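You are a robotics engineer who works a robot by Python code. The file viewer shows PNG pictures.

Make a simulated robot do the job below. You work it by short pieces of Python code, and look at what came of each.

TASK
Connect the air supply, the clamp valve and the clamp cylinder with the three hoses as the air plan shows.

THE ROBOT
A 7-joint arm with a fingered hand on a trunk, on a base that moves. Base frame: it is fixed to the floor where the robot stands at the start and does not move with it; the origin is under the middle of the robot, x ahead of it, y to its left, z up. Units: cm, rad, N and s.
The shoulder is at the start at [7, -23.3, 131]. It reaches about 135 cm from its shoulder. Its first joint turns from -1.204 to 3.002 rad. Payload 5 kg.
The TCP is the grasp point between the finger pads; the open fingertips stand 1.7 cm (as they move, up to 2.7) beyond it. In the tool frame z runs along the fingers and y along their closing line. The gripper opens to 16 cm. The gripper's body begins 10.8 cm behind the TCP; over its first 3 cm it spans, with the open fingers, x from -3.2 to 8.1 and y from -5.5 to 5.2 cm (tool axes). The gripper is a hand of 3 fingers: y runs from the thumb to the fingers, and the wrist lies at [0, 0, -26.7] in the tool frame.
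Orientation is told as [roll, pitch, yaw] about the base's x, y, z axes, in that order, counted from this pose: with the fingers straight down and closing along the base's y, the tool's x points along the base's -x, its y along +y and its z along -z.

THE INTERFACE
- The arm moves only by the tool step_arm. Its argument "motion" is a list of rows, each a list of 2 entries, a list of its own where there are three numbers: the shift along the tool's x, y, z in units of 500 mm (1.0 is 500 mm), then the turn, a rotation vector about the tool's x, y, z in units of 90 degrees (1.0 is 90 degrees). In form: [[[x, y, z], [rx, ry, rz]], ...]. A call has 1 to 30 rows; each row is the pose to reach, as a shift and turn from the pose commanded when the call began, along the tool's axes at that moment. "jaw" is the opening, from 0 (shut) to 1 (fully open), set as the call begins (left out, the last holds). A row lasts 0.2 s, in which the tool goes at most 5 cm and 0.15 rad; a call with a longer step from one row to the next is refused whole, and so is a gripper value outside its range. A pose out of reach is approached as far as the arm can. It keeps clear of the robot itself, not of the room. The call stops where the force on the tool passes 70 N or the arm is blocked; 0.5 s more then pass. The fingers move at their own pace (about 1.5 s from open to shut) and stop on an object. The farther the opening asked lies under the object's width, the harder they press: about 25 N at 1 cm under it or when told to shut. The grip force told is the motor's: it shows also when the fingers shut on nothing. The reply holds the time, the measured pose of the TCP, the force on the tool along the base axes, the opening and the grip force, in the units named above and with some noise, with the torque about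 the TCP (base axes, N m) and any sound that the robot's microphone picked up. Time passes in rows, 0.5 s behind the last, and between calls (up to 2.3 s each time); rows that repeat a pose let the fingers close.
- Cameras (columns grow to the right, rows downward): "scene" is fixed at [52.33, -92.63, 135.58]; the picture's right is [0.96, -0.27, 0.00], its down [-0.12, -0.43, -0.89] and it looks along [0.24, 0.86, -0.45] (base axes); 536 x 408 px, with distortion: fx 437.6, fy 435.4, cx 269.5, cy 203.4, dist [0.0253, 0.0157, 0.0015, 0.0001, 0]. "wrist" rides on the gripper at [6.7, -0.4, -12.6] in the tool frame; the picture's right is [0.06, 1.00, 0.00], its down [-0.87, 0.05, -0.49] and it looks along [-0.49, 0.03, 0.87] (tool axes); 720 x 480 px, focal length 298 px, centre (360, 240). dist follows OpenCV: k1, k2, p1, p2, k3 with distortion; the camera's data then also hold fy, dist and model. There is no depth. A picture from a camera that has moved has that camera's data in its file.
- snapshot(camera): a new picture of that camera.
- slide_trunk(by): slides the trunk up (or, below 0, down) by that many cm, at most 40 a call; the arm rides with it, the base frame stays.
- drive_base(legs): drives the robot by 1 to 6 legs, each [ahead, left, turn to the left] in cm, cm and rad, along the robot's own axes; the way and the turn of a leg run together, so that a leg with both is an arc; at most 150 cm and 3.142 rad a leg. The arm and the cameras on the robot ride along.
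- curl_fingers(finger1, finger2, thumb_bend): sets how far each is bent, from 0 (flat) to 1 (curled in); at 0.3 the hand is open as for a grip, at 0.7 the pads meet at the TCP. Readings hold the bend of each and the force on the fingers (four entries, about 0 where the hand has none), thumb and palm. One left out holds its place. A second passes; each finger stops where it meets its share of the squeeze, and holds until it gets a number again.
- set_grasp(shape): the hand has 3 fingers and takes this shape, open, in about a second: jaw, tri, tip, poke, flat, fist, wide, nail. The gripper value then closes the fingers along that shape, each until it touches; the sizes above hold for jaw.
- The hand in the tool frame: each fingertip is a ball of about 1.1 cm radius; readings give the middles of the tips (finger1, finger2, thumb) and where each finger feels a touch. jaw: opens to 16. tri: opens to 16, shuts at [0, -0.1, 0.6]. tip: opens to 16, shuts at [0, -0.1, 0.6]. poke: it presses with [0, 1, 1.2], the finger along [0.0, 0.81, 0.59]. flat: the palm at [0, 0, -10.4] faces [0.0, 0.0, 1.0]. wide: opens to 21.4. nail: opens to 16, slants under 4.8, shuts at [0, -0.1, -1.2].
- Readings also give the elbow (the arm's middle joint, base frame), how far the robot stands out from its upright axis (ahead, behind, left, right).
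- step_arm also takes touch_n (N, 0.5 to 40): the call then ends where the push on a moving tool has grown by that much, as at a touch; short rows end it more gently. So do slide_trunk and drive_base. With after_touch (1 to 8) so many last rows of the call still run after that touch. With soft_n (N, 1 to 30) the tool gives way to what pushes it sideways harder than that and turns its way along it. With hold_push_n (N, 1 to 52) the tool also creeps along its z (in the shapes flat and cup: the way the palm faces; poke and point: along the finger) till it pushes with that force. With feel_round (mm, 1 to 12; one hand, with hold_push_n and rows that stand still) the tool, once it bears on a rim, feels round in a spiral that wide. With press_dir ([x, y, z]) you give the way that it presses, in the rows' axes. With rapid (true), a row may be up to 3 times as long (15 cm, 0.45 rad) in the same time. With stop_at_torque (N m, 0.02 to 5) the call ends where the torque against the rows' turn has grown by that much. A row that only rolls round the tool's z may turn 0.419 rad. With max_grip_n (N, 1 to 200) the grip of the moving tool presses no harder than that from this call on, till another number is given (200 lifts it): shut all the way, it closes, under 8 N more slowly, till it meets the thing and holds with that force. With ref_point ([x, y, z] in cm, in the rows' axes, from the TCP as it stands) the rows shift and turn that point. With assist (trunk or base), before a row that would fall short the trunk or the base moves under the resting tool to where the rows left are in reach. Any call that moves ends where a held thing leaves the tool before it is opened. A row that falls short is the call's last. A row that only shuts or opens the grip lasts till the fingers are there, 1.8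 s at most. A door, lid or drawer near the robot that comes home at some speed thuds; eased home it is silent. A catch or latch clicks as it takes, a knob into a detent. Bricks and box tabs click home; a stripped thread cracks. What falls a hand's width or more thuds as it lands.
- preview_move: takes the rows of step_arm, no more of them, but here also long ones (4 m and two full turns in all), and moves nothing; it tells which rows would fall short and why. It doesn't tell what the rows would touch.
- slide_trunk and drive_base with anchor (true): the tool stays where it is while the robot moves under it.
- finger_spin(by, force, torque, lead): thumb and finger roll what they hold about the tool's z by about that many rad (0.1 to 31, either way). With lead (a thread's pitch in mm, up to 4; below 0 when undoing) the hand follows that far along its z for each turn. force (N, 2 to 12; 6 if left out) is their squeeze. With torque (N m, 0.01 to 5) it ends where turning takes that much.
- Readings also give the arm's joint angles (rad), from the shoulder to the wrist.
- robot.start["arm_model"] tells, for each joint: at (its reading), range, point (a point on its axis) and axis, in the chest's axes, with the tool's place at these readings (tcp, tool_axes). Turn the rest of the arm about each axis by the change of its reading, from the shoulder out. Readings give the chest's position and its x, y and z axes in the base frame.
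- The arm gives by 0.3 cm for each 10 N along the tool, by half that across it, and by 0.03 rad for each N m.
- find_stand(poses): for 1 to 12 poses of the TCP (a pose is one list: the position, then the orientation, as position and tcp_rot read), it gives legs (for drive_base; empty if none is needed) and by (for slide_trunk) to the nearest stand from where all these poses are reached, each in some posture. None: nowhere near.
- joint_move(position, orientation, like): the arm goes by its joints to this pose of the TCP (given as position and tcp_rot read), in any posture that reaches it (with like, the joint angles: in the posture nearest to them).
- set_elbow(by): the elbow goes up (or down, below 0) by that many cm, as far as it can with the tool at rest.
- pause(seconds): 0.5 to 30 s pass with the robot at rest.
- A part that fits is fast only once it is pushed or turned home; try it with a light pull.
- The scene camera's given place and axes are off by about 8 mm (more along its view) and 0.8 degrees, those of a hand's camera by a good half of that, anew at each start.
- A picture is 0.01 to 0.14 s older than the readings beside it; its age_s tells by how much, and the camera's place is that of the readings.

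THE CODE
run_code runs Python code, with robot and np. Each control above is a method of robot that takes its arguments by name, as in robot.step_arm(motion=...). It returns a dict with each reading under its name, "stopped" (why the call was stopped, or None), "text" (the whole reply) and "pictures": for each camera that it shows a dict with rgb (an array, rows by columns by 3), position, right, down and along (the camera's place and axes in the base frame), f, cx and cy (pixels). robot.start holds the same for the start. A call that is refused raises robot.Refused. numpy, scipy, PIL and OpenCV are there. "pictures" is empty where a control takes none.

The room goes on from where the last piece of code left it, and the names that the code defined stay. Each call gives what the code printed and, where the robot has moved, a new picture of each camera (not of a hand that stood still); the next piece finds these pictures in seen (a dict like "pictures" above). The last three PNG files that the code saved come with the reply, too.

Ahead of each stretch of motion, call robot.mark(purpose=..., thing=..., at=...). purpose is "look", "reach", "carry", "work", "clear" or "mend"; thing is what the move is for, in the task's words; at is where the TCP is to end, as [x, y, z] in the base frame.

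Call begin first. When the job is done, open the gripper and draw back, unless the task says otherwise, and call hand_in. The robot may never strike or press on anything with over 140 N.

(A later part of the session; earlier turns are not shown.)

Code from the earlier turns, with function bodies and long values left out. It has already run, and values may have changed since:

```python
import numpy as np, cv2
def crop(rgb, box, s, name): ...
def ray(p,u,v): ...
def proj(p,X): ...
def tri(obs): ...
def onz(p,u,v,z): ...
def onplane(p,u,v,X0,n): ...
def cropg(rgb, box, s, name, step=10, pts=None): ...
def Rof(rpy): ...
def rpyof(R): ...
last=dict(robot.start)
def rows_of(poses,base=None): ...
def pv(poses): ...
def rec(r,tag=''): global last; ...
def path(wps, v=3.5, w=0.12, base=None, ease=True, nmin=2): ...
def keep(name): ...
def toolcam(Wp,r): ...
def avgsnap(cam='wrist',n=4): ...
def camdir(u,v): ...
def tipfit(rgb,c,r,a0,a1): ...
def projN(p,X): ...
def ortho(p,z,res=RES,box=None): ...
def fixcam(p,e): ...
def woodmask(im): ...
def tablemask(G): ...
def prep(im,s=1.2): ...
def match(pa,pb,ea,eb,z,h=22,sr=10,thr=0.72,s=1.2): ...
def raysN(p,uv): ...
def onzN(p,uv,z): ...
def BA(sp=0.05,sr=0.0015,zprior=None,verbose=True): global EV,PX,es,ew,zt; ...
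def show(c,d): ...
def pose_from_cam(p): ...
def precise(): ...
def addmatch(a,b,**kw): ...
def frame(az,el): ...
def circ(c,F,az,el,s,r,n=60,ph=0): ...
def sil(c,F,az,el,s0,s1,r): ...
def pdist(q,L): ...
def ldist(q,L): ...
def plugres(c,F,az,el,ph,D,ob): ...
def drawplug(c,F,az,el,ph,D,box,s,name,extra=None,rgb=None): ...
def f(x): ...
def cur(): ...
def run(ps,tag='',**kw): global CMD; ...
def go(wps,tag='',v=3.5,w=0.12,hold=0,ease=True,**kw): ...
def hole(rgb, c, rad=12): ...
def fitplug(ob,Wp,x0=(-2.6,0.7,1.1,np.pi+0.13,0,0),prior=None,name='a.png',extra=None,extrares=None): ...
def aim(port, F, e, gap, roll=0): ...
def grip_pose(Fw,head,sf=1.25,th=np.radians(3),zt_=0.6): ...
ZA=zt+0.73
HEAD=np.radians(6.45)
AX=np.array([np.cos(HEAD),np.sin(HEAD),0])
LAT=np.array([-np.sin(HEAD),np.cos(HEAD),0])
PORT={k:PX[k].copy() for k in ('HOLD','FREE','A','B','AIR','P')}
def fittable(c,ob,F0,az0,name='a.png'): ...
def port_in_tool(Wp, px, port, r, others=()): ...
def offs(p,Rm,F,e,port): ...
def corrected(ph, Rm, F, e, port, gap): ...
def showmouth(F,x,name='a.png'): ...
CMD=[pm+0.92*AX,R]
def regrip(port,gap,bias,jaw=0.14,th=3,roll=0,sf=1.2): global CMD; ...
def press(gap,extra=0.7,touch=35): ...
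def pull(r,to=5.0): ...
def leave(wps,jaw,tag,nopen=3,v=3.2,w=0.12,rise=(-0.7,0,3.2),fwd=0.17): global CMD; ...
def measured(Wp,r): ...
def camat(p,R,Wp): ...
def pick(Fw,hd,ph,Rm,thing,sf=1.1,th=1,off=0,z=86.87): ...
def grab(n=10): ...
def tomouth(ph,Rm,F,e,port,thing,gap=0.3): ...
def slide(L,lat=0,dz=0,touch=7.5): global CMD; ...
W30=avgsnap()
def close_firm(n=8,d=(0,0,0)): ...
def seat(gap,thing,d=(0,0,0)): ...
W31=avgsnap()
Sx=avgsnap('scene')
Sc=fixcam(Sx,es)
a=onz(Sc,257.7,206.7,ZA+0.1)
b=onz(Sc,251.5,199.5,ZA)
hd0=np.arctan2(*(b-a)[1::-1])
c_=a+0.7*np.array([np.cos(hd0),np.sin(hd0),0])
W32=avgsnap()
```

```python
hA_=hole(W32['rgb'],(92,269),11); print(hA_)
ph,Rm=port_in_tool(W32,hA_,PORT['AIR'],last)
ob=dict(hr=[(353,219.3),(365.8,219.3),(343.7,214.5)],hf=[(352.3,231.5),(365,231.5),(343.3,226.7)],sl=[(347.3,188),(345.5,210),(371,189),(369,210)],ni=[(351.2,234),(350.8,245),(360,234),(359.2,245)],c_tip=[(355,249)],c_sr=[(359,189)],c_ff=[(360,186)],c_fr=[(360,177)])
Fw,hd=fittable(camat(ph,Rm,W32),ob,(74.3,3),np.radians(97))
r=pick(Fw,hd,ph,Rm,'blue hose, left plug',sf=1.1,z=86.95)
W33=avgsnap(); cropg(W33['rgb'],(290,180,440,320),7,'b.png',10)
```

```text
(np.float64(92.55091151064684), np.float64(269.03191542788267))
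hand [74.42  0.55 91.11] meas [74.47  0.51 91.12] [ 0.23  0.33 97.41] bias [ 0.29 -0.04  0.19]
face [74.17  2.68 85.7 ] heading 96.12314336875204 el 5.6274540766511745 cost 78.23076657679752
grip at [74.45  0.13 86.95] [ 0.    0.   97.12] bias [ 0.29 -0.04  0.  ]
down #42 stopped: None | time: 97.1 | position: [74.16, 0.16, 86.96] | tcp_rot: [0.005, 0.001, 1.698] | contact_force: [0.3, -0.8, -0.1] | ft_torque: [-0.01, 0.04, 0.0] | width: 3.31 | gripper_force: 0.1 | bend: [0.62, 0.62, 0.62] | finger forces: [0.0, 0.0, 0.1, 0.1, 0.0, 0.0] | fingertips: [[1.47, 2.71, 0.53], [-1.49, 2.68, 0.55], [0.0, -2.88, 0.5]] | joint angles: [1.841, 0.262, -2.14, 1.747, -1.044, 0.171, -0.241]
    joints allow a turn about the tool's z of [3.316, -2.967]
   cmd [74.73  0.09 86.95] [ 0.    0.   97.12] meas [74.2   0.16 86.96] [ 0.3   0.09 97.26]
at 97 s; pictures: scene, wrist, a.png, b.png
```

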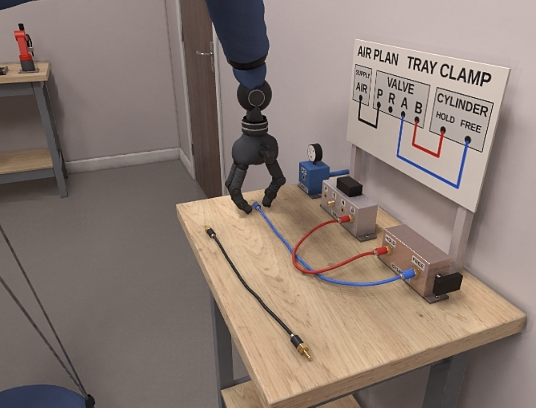

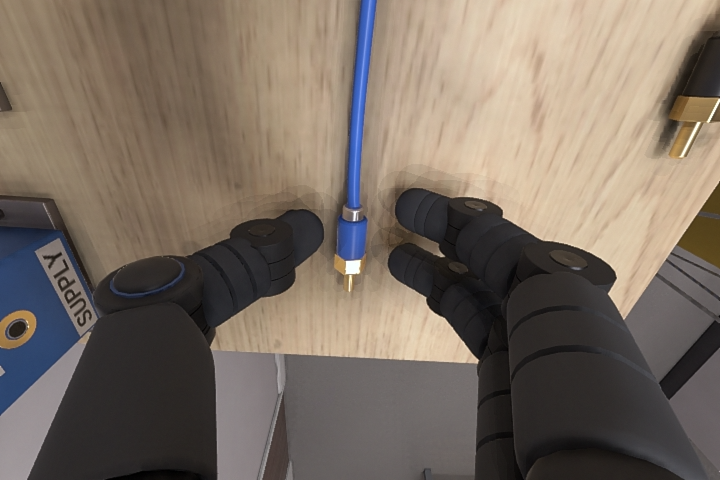

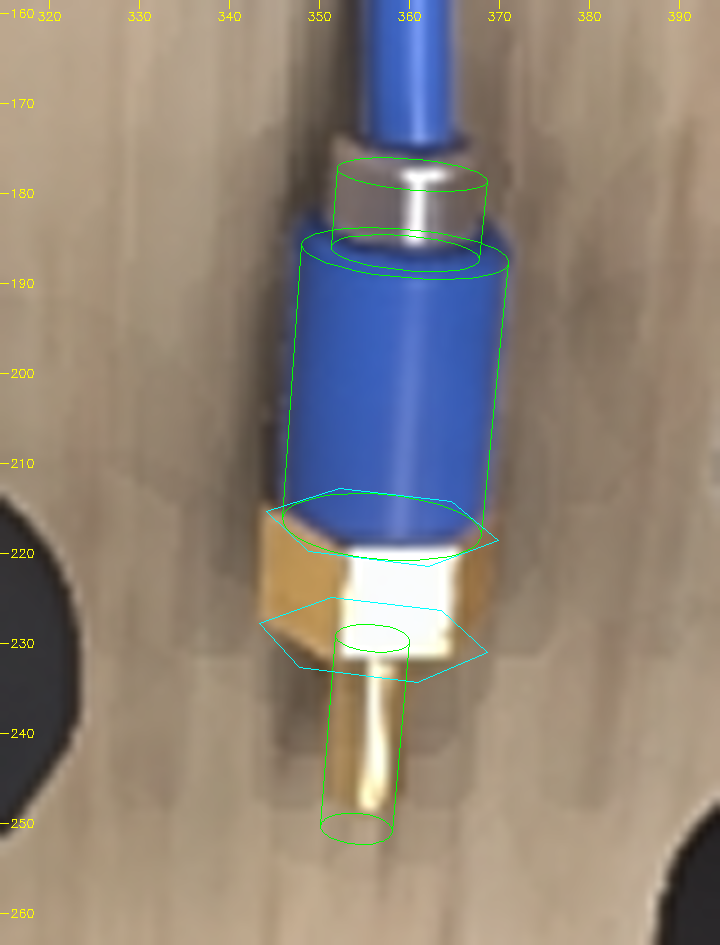

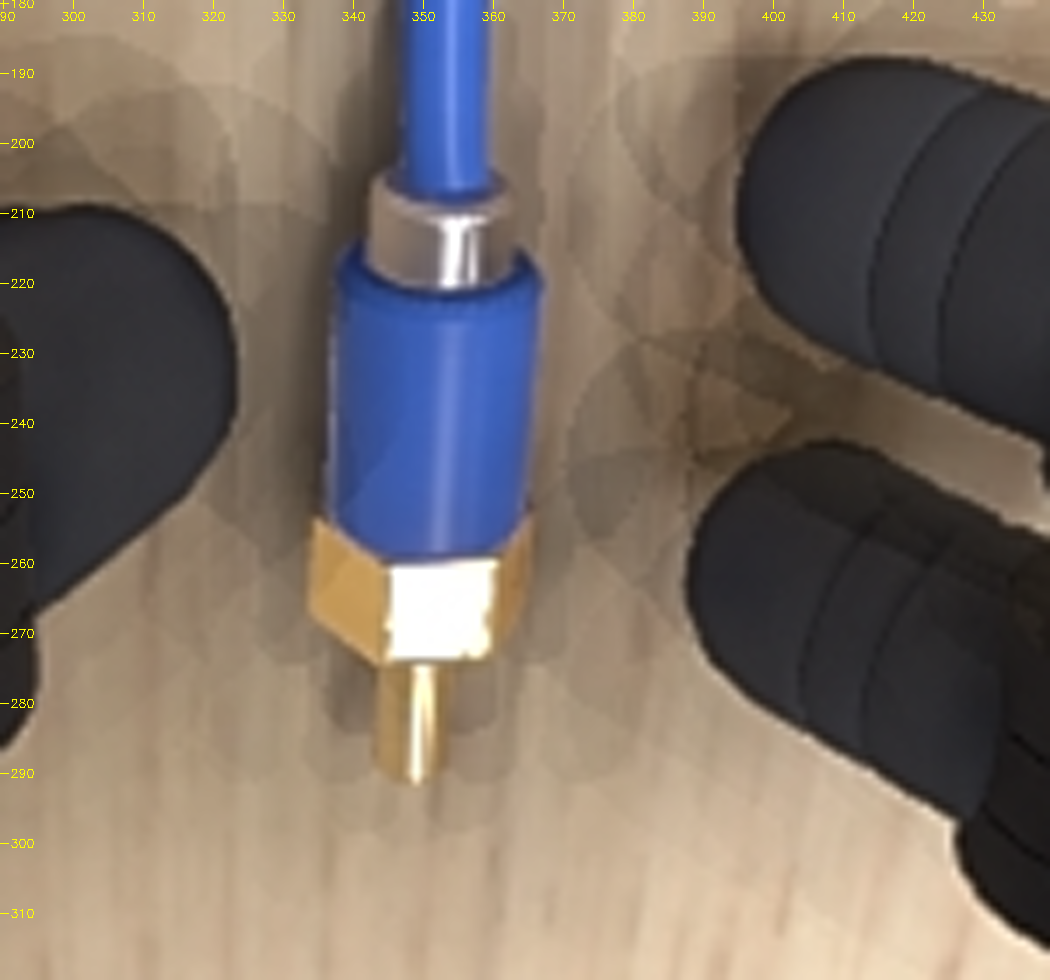

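```python
p,R=cur(); p1=p+R@[0.28,-0.15,0]+[0,0,-0.1]
r=run([(p1,R)]*10,'close',jaw=0)
if r['gripper_force']>3:
    Fn=np.array([-2.45,-0.1,1.1]); en=np.array([-1.,0,0])
    pt,Rt=aim(PORT['A'],Fn,en,2.0); pt=pt+[0.3,-0.1,0.1]
    robot.mark(purpose='carry',thing='blue hose, left plug to A',at=list(map(float,pt)))
    p,R=cur()
    r=go([(p+[0,0,1.5],R),((77.5,-8.0,90.6),[0,0,np.radians(50)]),(pt,Rt)],'preA',v=1.8,w=0.11)
W34=avgsnap(); cropg(W34['rgb'],(315,195,400,340),7,'b.png',10)
```

```text
close #43 stopped: None | time: 99.6 | position: [74.36, -0.15, 86.86] | tcp_rot: [0.003, 0.001, 1.698] | contact_force: [1.4, 0.2, 0.4] | ft_torque: [0.04, 0.0, -0.02] | width: 0.62 | gripper_force: 4.5 | bend: [0.7, 0.68, 0.68] | finger forces: [3.6, 5.8, 0.0, 0.0, 13.0, 0.0] | fingertips: [[1.46, 0.87, 0.76], [-1.53, 1.52, 0.57], [-0.05, -1.51, 0.49]] | joint angles: [1.84, 0.264, -2.142, 1.744, -1.042, 0.173, -0.248]
    mean force [0.15, 0.22, 0.35]
    touch [[0.92, 0.44, 0.93], [-1.49, 0.74, 0.78], [-0.03, -0.71, 0.8]]
    joints allow a turn about the tool's z of [3.316, -2.967]
   cmd [74.92 -0.17 86.85] [ 0.    0.   97.12] meas [74.4  -0.09 86.81] [ 0.17  0.09 97.31]
preA #44 stopped: None | time: 103.6 | position: [84.85, -14.39, 90.76] | tcp_rot: [0.003, 0.004, 0.118] | contact_force: [-0.8, 0.1, 0.3] | ft_torque: [0.01, -0.03, 0.01] | width: 0.6 | gripper_force: 4.7 | bend: [0.7, 0.68, 0.68] | finger forces: [1.1, 1.9, 0.1, 0.0, 4.4, 0.0] | fingertips: [[1.58, 1.02, 0.71], [-1.53, 1.52, 0.57], [0.04, -1.57, 0.38]] | joint angles: [1.785, 0.459, -2.025, 1.546, -1.216, 0.199, 0.962]
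    touch [[0.88, 0.34, 0.91], [-1.5, 0.59, 0.88], [-0.02, -0.77, 1.0]]
    joints allow a turn about the tool's z of [2.094, -4.189]
   cmd [ 85.06 -14.5   90.73] [0.   0.   6.45] meas [ 84.84 -14.26  90.73] [0.17 0.18 6.78]
at 104 s; pictures: scene, wrist, b.png
```

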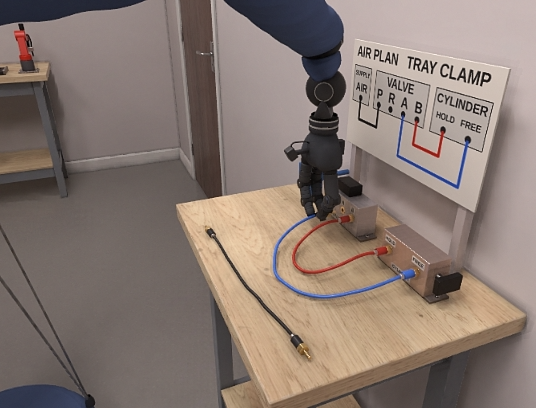

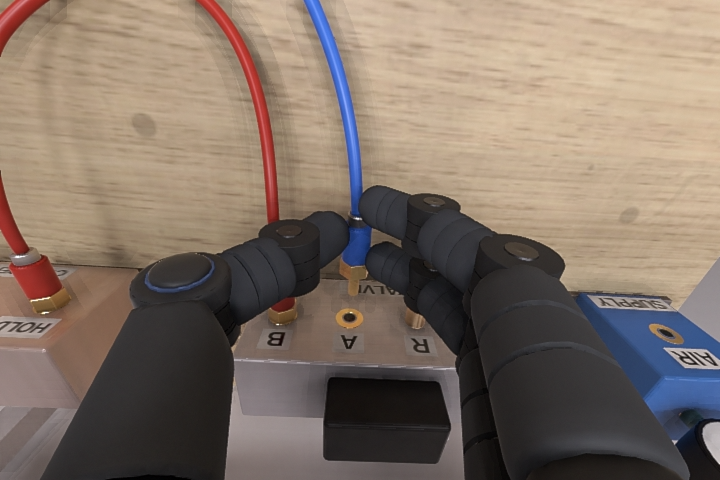

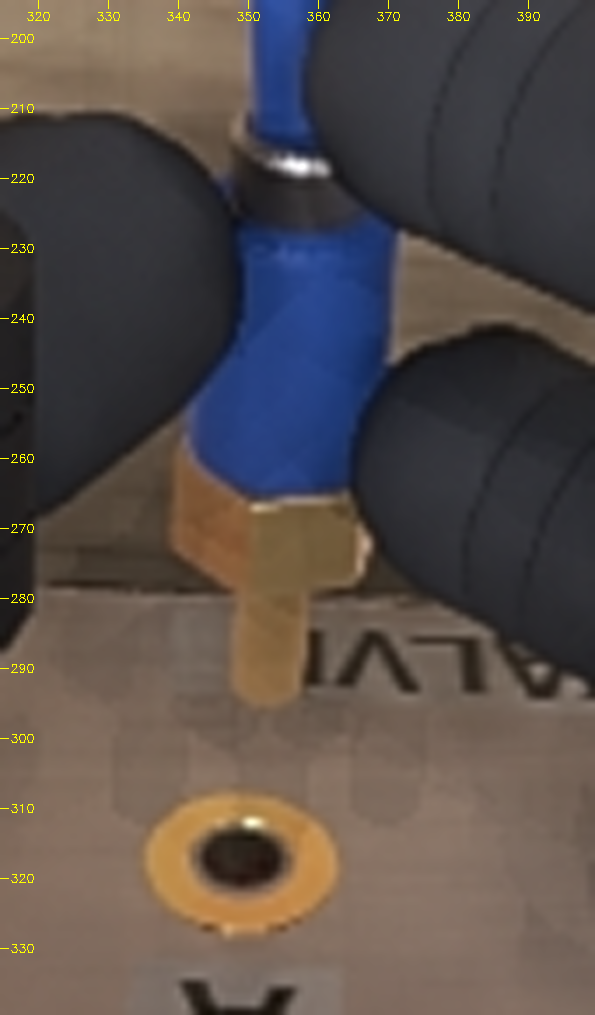

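```python
ob=dict(hr=[(350.5,266.7),(340,258.7)],hf=[(349.5,279.7),(338.8,272),(364.8,278)],sl=[(371.3,228),(370.3,242),(341.3,255)],ni=[(348,282),(347.5,291),(358.5,282),(357.8,291)],c_tip=[(352.5,295.5)],c_ff=[(357,227.7)],c_fr=[(357,218)],c_sr=[(356,230.7)],fe=[(347.5,217)])
F,e,x=fitplug(ob,W34,x0=(-2.45,-0.1,1.1,np.pi+0.0,0,0),prior=(1.12,0.08,0.05))
hA=hole(W34['rgb'],(349,317),9); hS=hole(W34['rgb'],(666,333),9); print(hA,hS)
ph,Rm=port_in_tool(W34,hA,PORT['A'],last,[(hS,PORT['AIR'])]); d=offs(ph,Rm,F,e,PORT['A'])
```

```text
face [-2.52 -0.07  1.14] tip [-4.09 -0.08  1.17] yaw 0.3 el(down+) 0.9 sd [0.04 0.01 0.06] [0.27 0.58] cost 7.1
(np.float64(349.075539971321), np.float64(317.2324005198064)) (np.float64(665.9937893512182), np.float64(332.9395873254859))
hand [ 84.82 -14.34  90.67] meas [ 84.84 -14.26  90.73] [0.17 0.18 6.78] bias [ 0.24 -0.16  0.06]
axial 1.87 lat -0.10 z 0.04 | plug heading err 0.0 deg, elev -1.1 deg
at 104 s; pictures: a.png
```

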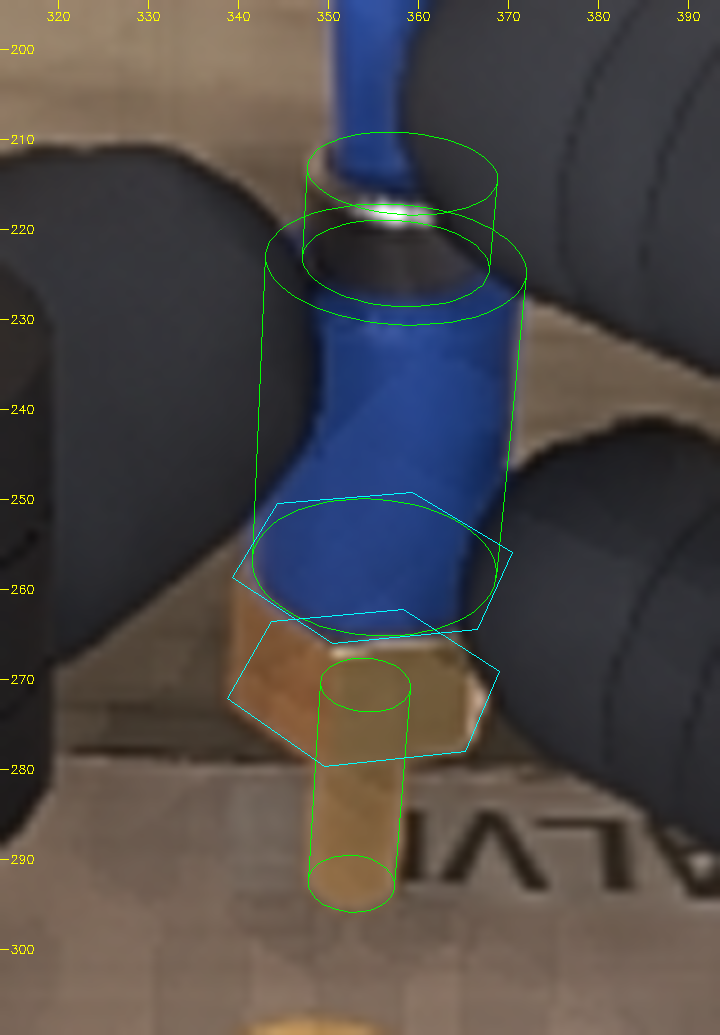

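```python
r=tomouth(ph,Rm,F,e,PORT['A'],'blue hose, left plug into A')
W35=showmouth(F,x)
```

```text
mouth #45 stopped: None | time: 104.6 | position: [86.28, -14.39, 90.64] | tcp_rot: [-0.003, -0.015, 0.117] | contact_force: [0.1, 0.2, 0.0] | ft_torque: [0.0, 0.01, 0.0] | width: 0.6 | gripper_force: 4.8 | bend: [0.7, 0.68, 0.68] | finger forces: [1.1, 1.8, 0.0, 0.0, 4.3, 0.0] | fingertips: [[1.58, 1.02, 0.71], [-1.53, 1.52, 0.57], [0.04, -1.57, 0.38]] | joint angles: [1.782, 0.447, -2.026, 1.517, -1.211, 0.188, 0.948]
    touch [[0.88, 0.37, 1.01], [-1.46, 0.6, 0.9], [-0.05, -0.72, 0.86]]
    joints allow a turn about the tool's z of [2.094, -4.189]
   cmd [ 86.61 -14.43  90.69] [ 0.   -1.12  6.44] meas [ 86.32 -14.34  90.58] [-0.15 -0.89  6.7 ]
tip px 352.4839358594236 292.59111243085897 [[352.3, 294.6], [352.2, 296.6], [352.1, 298.5]]
at 105 s; pictures: scene, wrist, a.png, b.png
```

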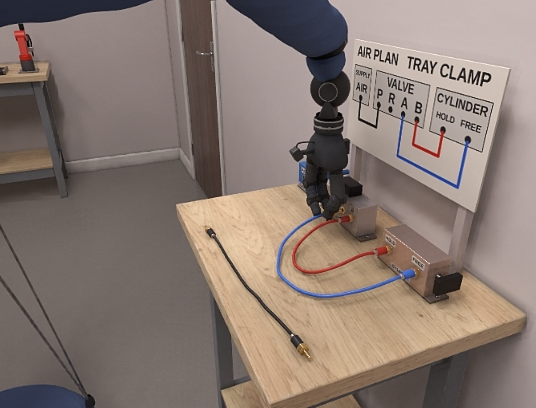

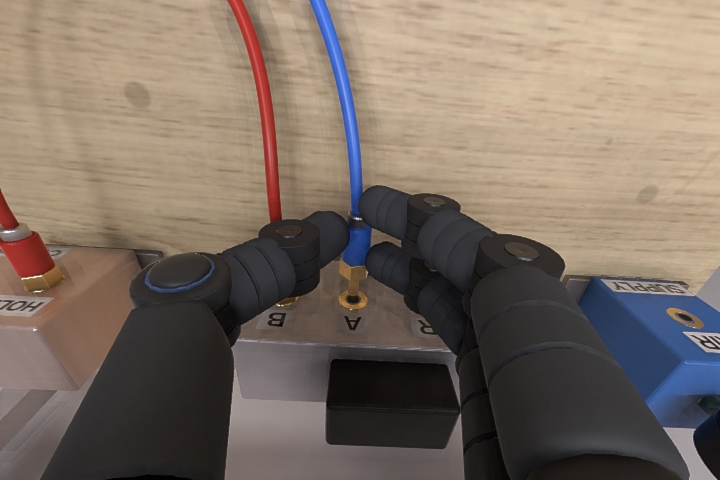

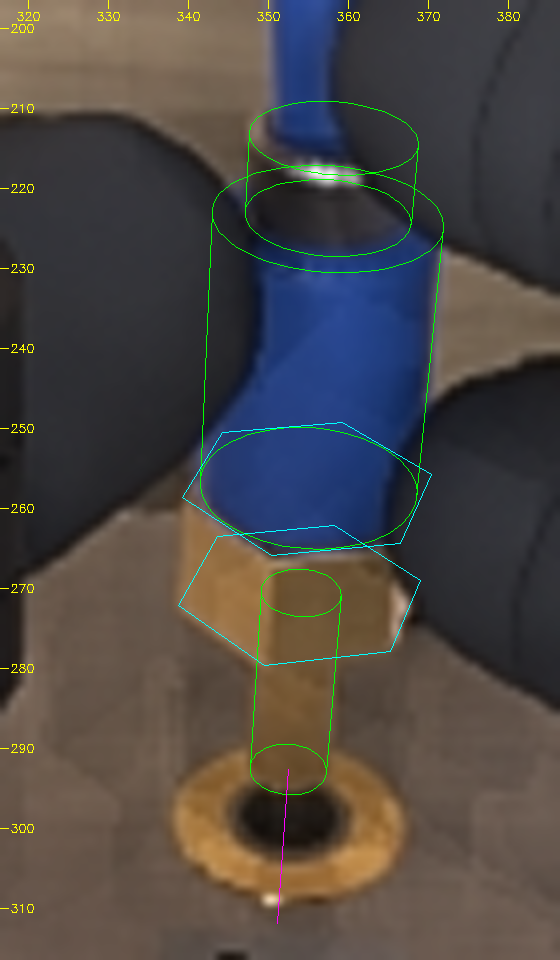

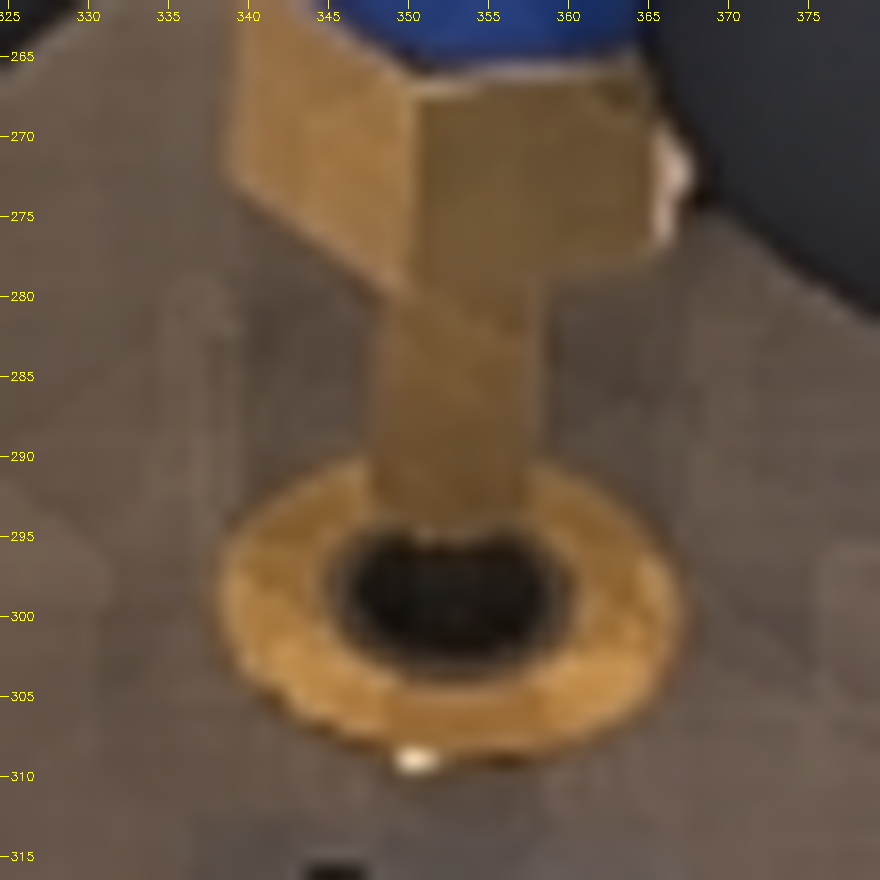

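```python
r,pm,R=slide(1.45,lat=0.02,dz=0.04)
W36=showmouth(F,x)
```

```text
insert #46 stopped: None | time: 106.4 | position: [87.45, -14.08, 90.51] | tcp_rot: [-0.003, -0.013, 0.118] | contact_force: [-4.5, -2.4, 0.4] | ft_torque: [0.01, 0.03, -0.01] | width: 0.61 | gripper_force: 5.4 | bend: [0.7, 0.68, 0.68] | finger forces: [1.1, 1.7, 0.0, 0.0, 4.9, 0.1] | fingertips: [[1.58, 1.02, 0.71], [-1.53, 1.52, 0.57], [0.04, -1.57, 0.38]] | joint angles: [1.777, 0.429, -2.026, 1.478, -1.215, 0.201, 0.927]
    touch [[0.93, 0.41, 0.96], [-1.47, 0.64, 0.81], [0.0, -0.7, 0.89]]
    joints allow a turn about the tool's z of [2.094, -4.189]
   cmd [ 88.05 -14.25  90.73] [ 0.   -1.12  6.44] meas [ 87.46 -14.06  90.51] [-0.17 -0.8   6.71]
tip px 352.4839358594236 292.59111243085897 [[352.3, 294.6], [352.2, 296.6], [352.1, 298.5]]
at 106 s; pictures: scene, wrist, a.png, b.png
```

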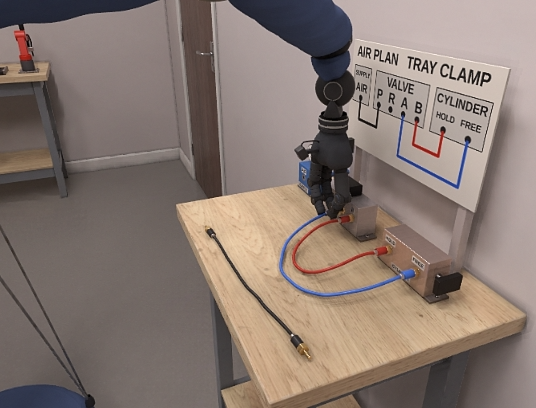

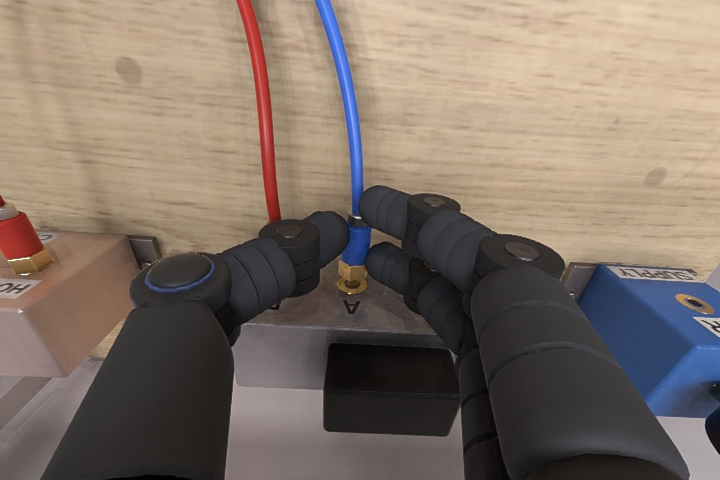

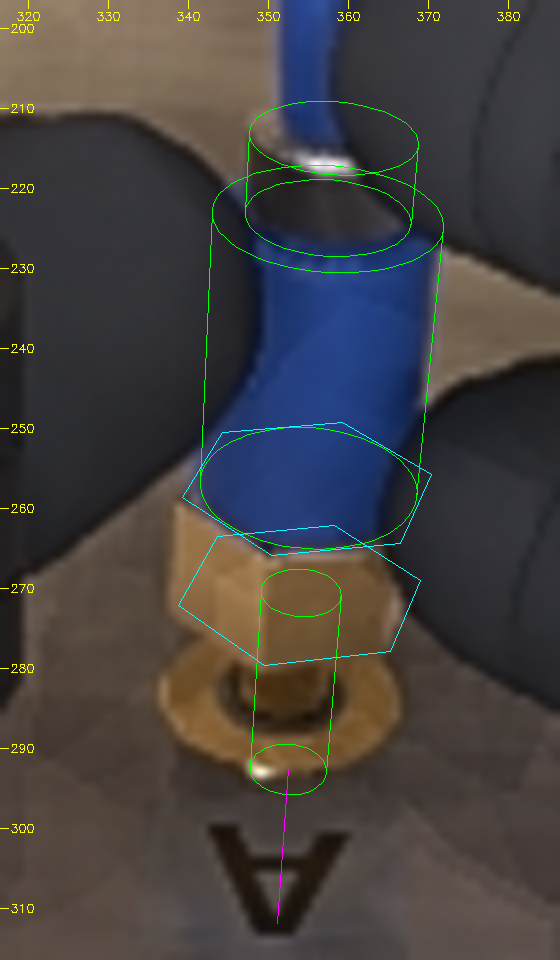

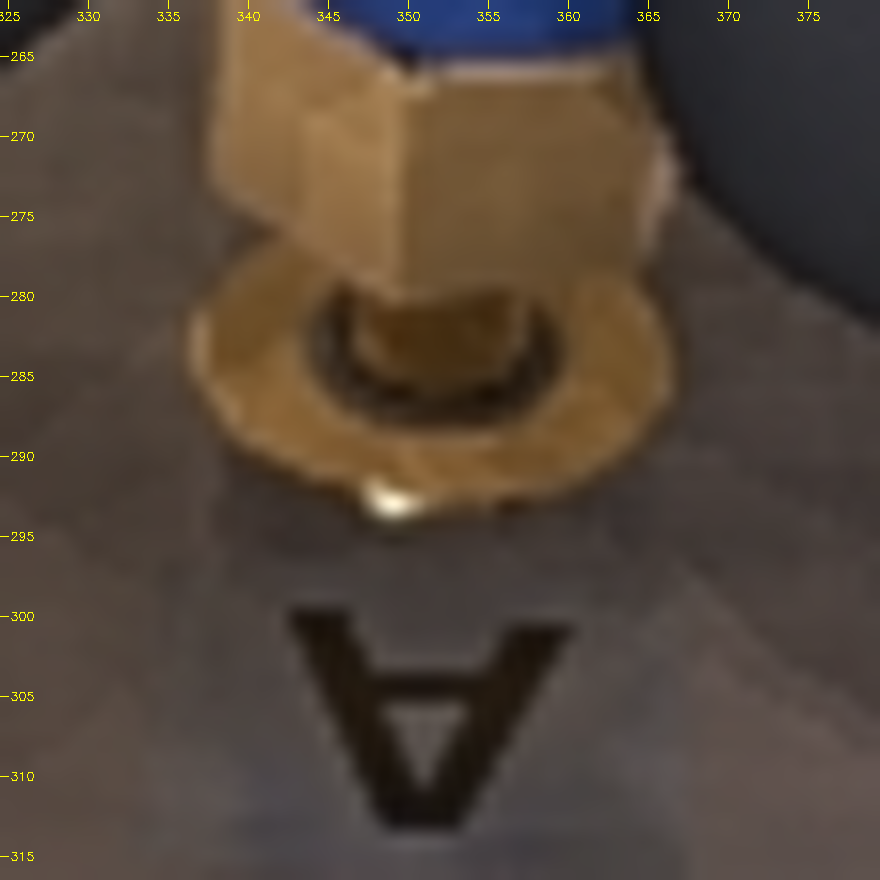

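```python
p,R=cur(); pa=p-0.15*AX-0.05*LAT; p1=p-0.42*AX-0.1*LAT+[0,0,-0.45]; R1=Rof([0,0,HEAD+np.radians(2)])
print(p1, grip_pose(PORT['A']-0.82*AX,HEAD,sf=1.2,th=np.radians(2),zt_=0.67)[0])
ps=[(pa,R)]*2; C0=CMD; CMD=[pa,R]; ps+=path([(p1,R1)],v=0.2,w=0.05,ease=False); CMD=C0
r=run(ps,'regrip',jaw=0.105)
W37=avgsnap(); cropg(W37['rgb'],(270,180,440,330),6,'b.png',10)
```

```text
[ 87.64 -14.39  90.28] [ 87.32 -14.21  90.2 ]
regrip #47 stopped: None | time: 107.8 | position: [87.34, -14.25, 90.22] | tcp_rot: [-0.002, 0.005, 0.149] | contact_force: [-0.5, 0.7, 0.2] | ft_torque: [-0.04, -0.02, 0.01] | width: 1.64 | gripper_force: 0.1 | bend: [0.66, 0.66, 0.66] | finger forces: [0.0, 0.1, 0.1, 0.0, 0.3, 0.0] | fingertips: [[1.52, 1.79, 0.55], [-1.47, 1.85, 0.65], [0.03, -2.12, 0.51]] | joint angles: [1.773, 0.426, -2.032, 1.464, -1.22, 0.22, 0.887]
    joints allow a turn about the tool's z of [2.094, -4.014]
   cmd [ 87.64 -14.39  90.28] [0.   0.   8.45] meas [ 87.3  -14.26  90.16] [-0.12  0.32  8.54]
at 108 s; pictures: scene, wrist, b.png
```

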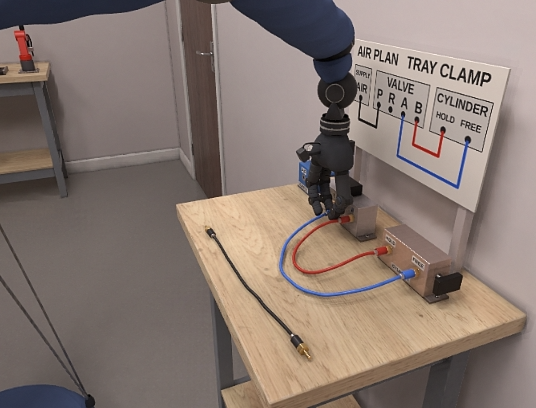

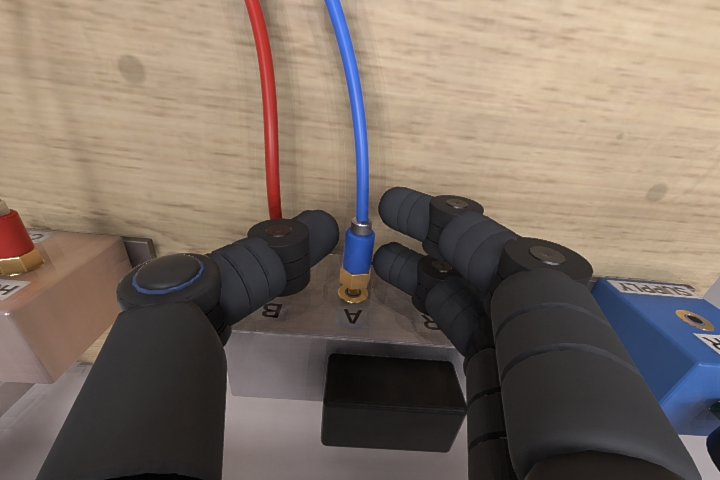

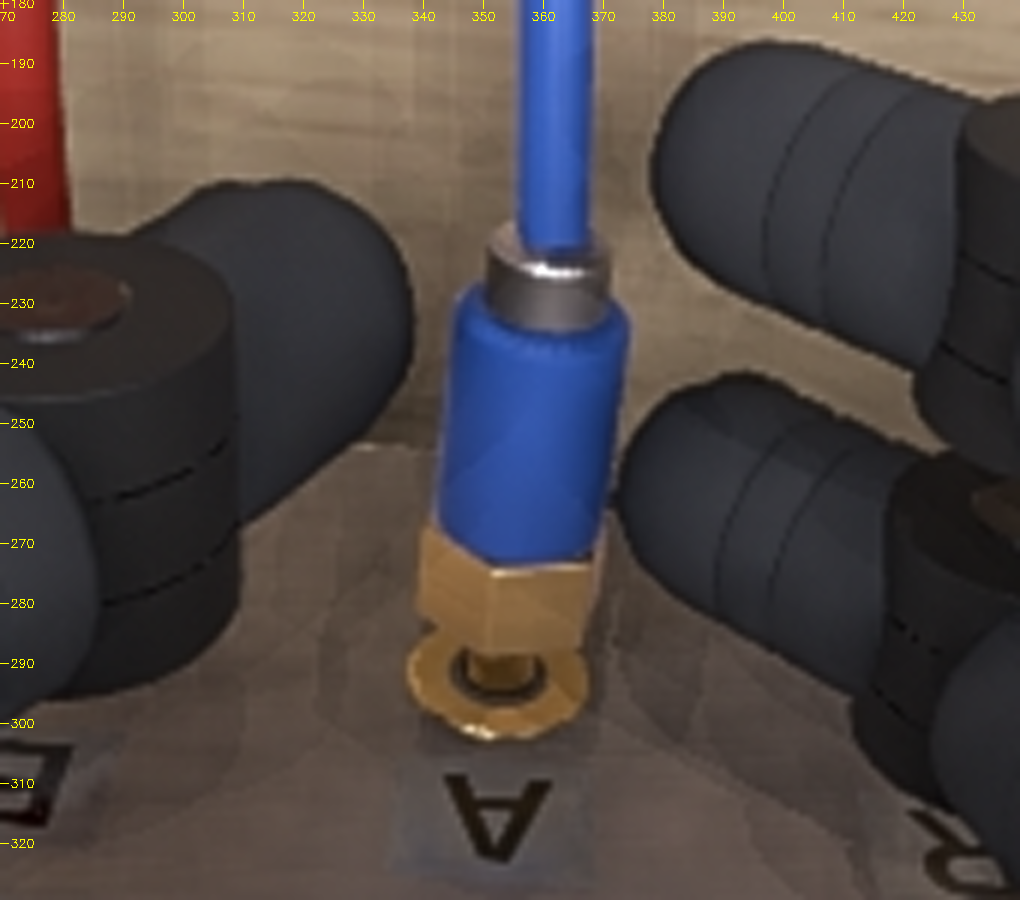

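```python
r=seat(0.88,'blue hose, light pull at A',0.06*LAT)
W38=avgsnap(); cropg(W38['rgb'],(290,180,440,320),7,'b.png',10)
```

```text
close #48 stopped: None | time: 109.7 | position: [87.36, -14.26, 90.17] | tcp_rot: [0.001, 0.007, 0.149] | contact_force: [-0.3, -0.6, 0.2] | ft_torque: [0.0, 0.04, 0.02] | width: 0.62 | gripper_force: 25.1 | bend: [0.71, 0.68, 0.68] | finger forces: [3.3, 9.9, 0.0, 0.0, 21.7, 0.0] | fingertips: [[1.49, 0.8, 0.68], [-1.46, 1.47, 0.58], [-0.02, -1.54, 0.37]] | joint angles: [1.772, 0.426, -2.032, 1.463, -1.218, 0.22, 0.885]
    mean force [-0.81, 0.18, 0.32]
    touch [[0.72, 0.47, 0.77], [-1.47, 0.82, 0.66], [-0.05, -0.61, 0.62]]
    joints allow a turn about the tool's z of [2.094, -4.014]
   cmd [ 87.63 -14.33  90.28] [0.   0.   8.45] meas [ 87.32 -14.26  90.11] [-0.01  0.4   8.53]
press #49 stopped: None | time: 111.9 | position: [88.08, -14.06, 90.25] | tcp_rot: [0.001, 0.018, 0.15] | contact_force: [-23.1, -1.8, 3.3] | ft_torque: [-0.02, 0.21, -0.01] | width: 0.63 | gripper_force: 25.5 | bend: [0.71, 0.68, 0.68] | finger forces: [10.2, 10.6, 0.0, 0.0, 22.4, 0.0] | fingertips: [[1.49, 0.8, 0.68], [-1.46, 1.47, 0.58], [0.06, -1.4, 0.43]] | joint angles: [1.772, 0.403, -2.044, 1.415, -1.222, 0.25, 0.86]
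    touch [[0.85, 0.45, 0.79], [-1.5, 0.84, 0.71], [0.03, -0.57, 0.63]]
    joints allow a turn about the tool's z of [2.269, -4.014]
    heard snap
   cmd [ 89.2  -14.16  90.28] [0.   0.   8.45] meas [ 88.09 -14.15  90.17] [0.01 1.   8.59]
pull #50 stopped: None | time: 113.0 | position: [88.03, -14.18, 90.12] | tcp_rot: [-0.001, 0.004, 0.148] | contact_force: [-1.3, -1.0, 1.2] | ft_torque: [0.01, 0.04, -0.04] | width: 0.63 | gripper_force: 24.9 | bend: [0.71, 0.68, 0.68] | finger forces: [3.7, 9.6, 0.0, 0.0, 22.8, 0.1] | fingertips: [[1.49, 0.81, 0.59], [-1.46, 1.47, 0.58], [0.06, -1.4, 0.43]] | joint angles: [1.775, 0.414, -2.039, 1.438, -1.218, 0.234, 0.874]
    mean force [-0.61, -1.35, 1.88]
    touch [[0.73, 0.45, 0.7], [-1.49, 0.81, 0.74], [-0.03, -0.59, 0.69]]
    joints allow a turn about the tool's z of [2.094, -4.014]
   cmd [ 88.25 -14.26  90.28] [0.   0.   8.45] meas [ 88.02 -14.23  90.16] [-0.06  0.3   8.51]
at 113 s; pictures: scene, wrist, b.png
```

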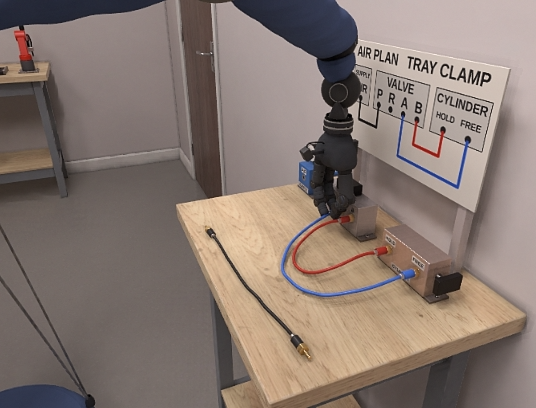

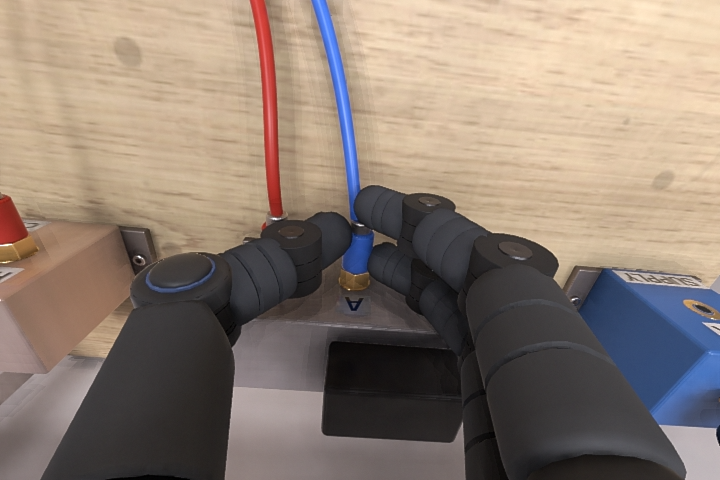

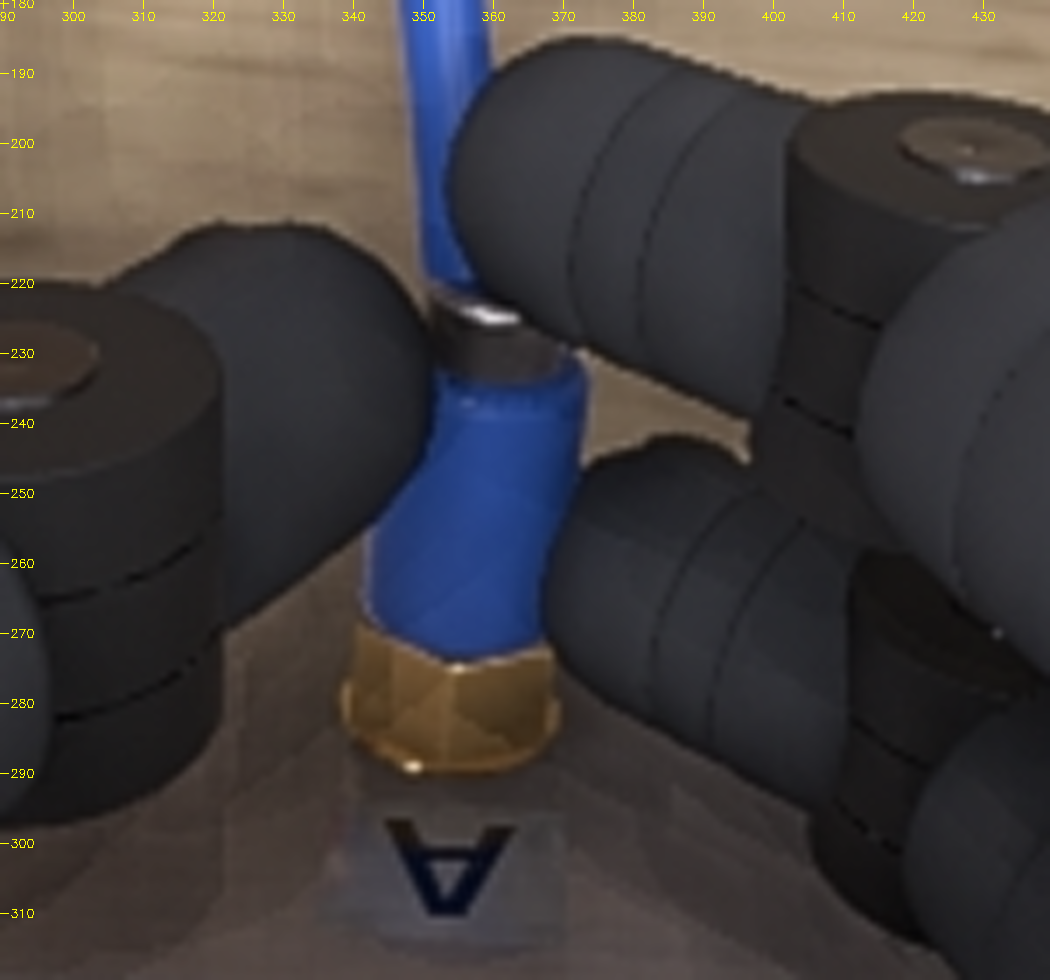

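```python
p,R=cur(); r=run([(p-0.24*AX,R)]*3,'pull')
W39=avgsnap(); cropg(W39['rgb'],(290,180,440,320),7,'b.png',10)
Sx=avgsnap('scene'); Sc=fixcam(Sx,es); cropg(Sx['rgb'],(170,190,350,380),5,'c.png',10)
for n,(u,v,z) in dict(bkLfer=(212.3,234.5,ZA+.1),bkLtip=(205.3,226,ZA),bkRfer=(291.7,334.7,ZA+.1),bkRtip=(309.5,358.5,ZA),blueapex=(282,265,85.4),blue2=(295,287,85.4)).items(): print(n,onz(Sc,u,v,z))
```

```text
pull #51 stopped: None | time: 113.7 | position: [87.98, -14.19, 90.16] | tcp_rot: [-0.001, 0.005, 0.15] | contact_force: [9.0, 0.8, -0.5] | ft_torque: [0.02, 0.0, 0.01] | width: 0.61 | gripper_force: 24.6 | bend: [0.71, 0.68, 0.68] | finger forces: [2.3, 9.7, 0.0, 0.0, 21.1, 0.0] | fingertips: [[1.51, 0.74, 0.67], [-1.46, 1.47, 0.58], [0.06, -1.4, 0.43]] | joint angles: [1.777, 0.419, -2.037, 1.449, -1.216, 0.227, 0.88]
    mean force [7.49, 1.1, -0.24]
    touch [[0.71, 0.53, 0.67], [-1.48, 0.84, 0.74], [-0.04, -0.61, 0.61]]
    joints allow a turn about the tool's z of [2.094, -4.014]
   cmd [ 88.02 -14.29  90.28] [0.   0.   8.45] meas [ 87.95 -14.24  90.2 ] [-0.06  0.23  8.53]
bkLfer [ 61.72 -10.22  85.83]
bkLtip [60.8  -5.86 85.73]
bkRfer [ 68.93 -44.1   85.83]
bkRtip [ 69.97 -49.32  85.73]
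blueapex [ 73.21 -25.04  85.4 ]
blue2 [ 73.45 -32.35  85.4 ]
at 114 s; pictures: scene, wrist, b.png, c.png
```

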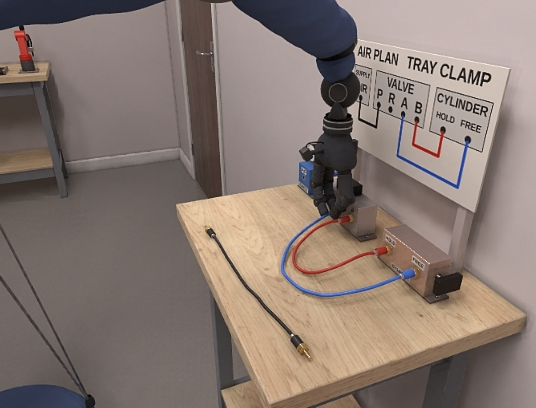

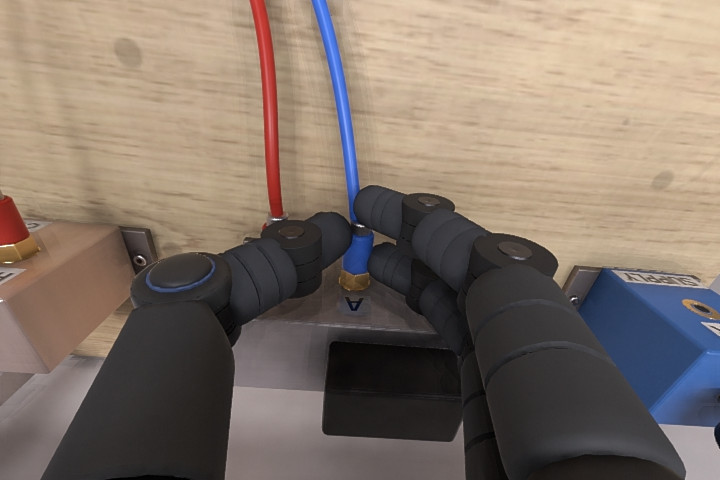

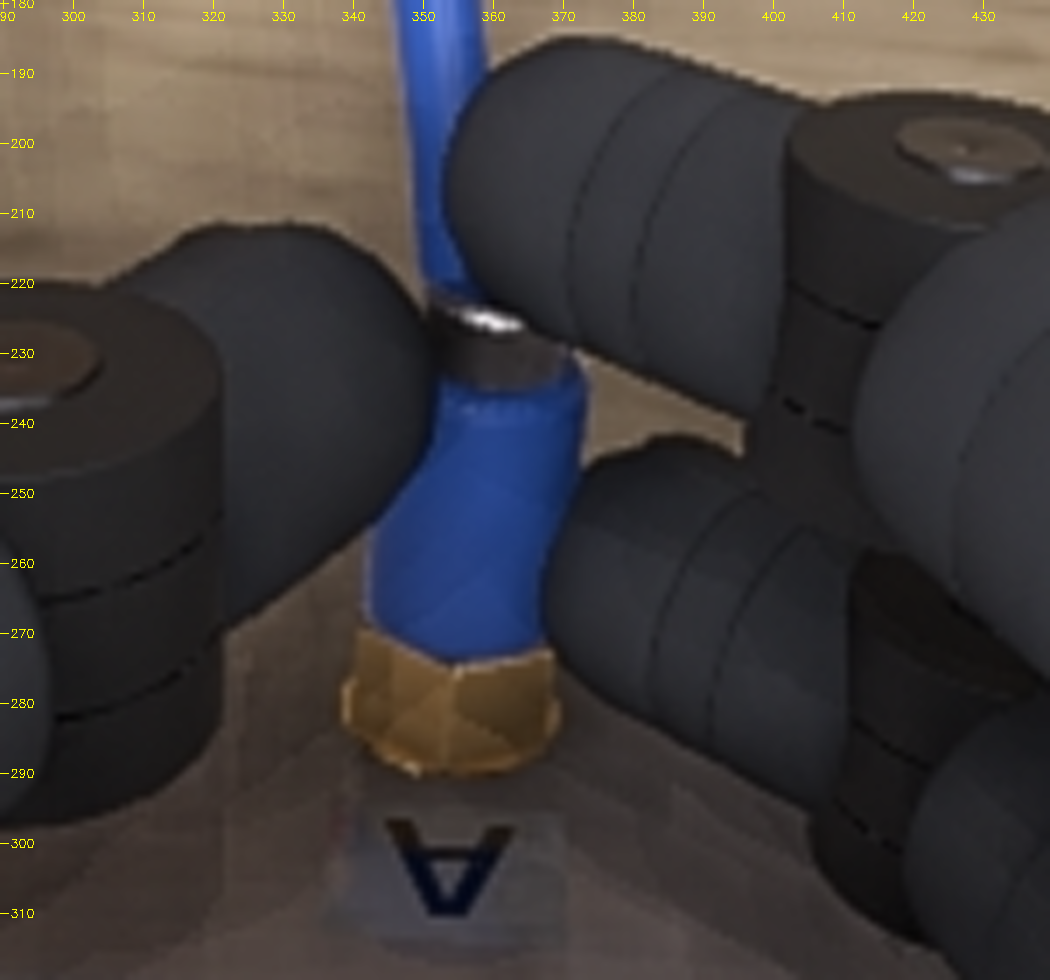

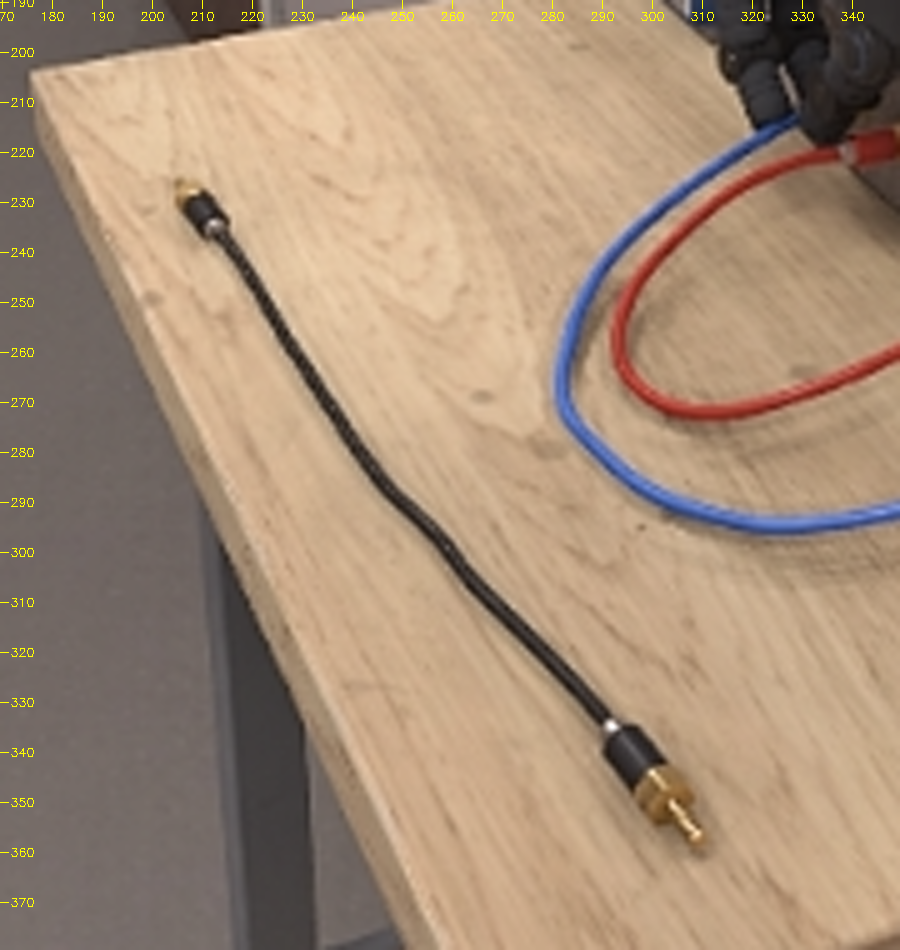

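```python
hd0=np.radians(102); c_=np.array([61.72,-10.22,0])+0.75*np.array([np.cos(hd0),np.sin(hd0),0])
robot.mark(purpose='clear',thing='blue hose, plug in A',at=list(map(float,CMD[0]+[0,0,3])))
p,R=cur(); pa=p+0.22*AX+0.1*LAT
ps=[(pa,R),(pa+[0,0,0.15],R),(pa+[0,0,0.5],R)]
C0=CMD; CMD=[ps[-1][0],R]; ps+=path([(pa+[-0.5,0,3.0],R),((74,-11.5,95),[0,0,np.radians(55)]),((c_[0]+0.3,c_[1],91.3),[0,0,hd0+np.radians(1)])],v=3.2,w=0.13); CMD=C0
robot.mark(purpose='reach',thing='black hose, left plug',at=[float(c_[0]),float(c_[1]),86.9])
r=run(ps,'hoverKL',jaw=0.095)
W40=avgsnap(); cropg(W40['rgb'],(320,160,400,270),9,'a.png',10)
```

```text
hoverKL #52 stopped: None | time: 118.0 | position: [61.65, -9.62, 91.46] | tcp_rot: [-0.003, 0.001, 1.8] | contact_force: [0.4, -0.4, 0.1] | ft_torque: [0.04, 0.0, 0.01] | width: 1.4 | gripper_force: 0.1 | bend: [0.66, 0.66, 0.67] | finger forces: [0.0, 0.1, 0.1, 0.0, 0.1, 0.1] | fingertips: [[1.45, 1.85, 0.7], [-1.44, 1.76, 0.7], [-0.04, -2.03, 0.45]] | joint angles: [1.925, 0.487, -2.121, 2.142, -1.093, 0.061, -0.216]
    joints allow a turn about the tool's z of [3.142, -2.793]
   cmd [61.86 -9.49 91.3 ] [  0.   0. 103.] meas [61.6  -9.54 91.36] [ -0.21   0.01 103.06]
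at 118 s; pictures: scene, wrist, a.png
```

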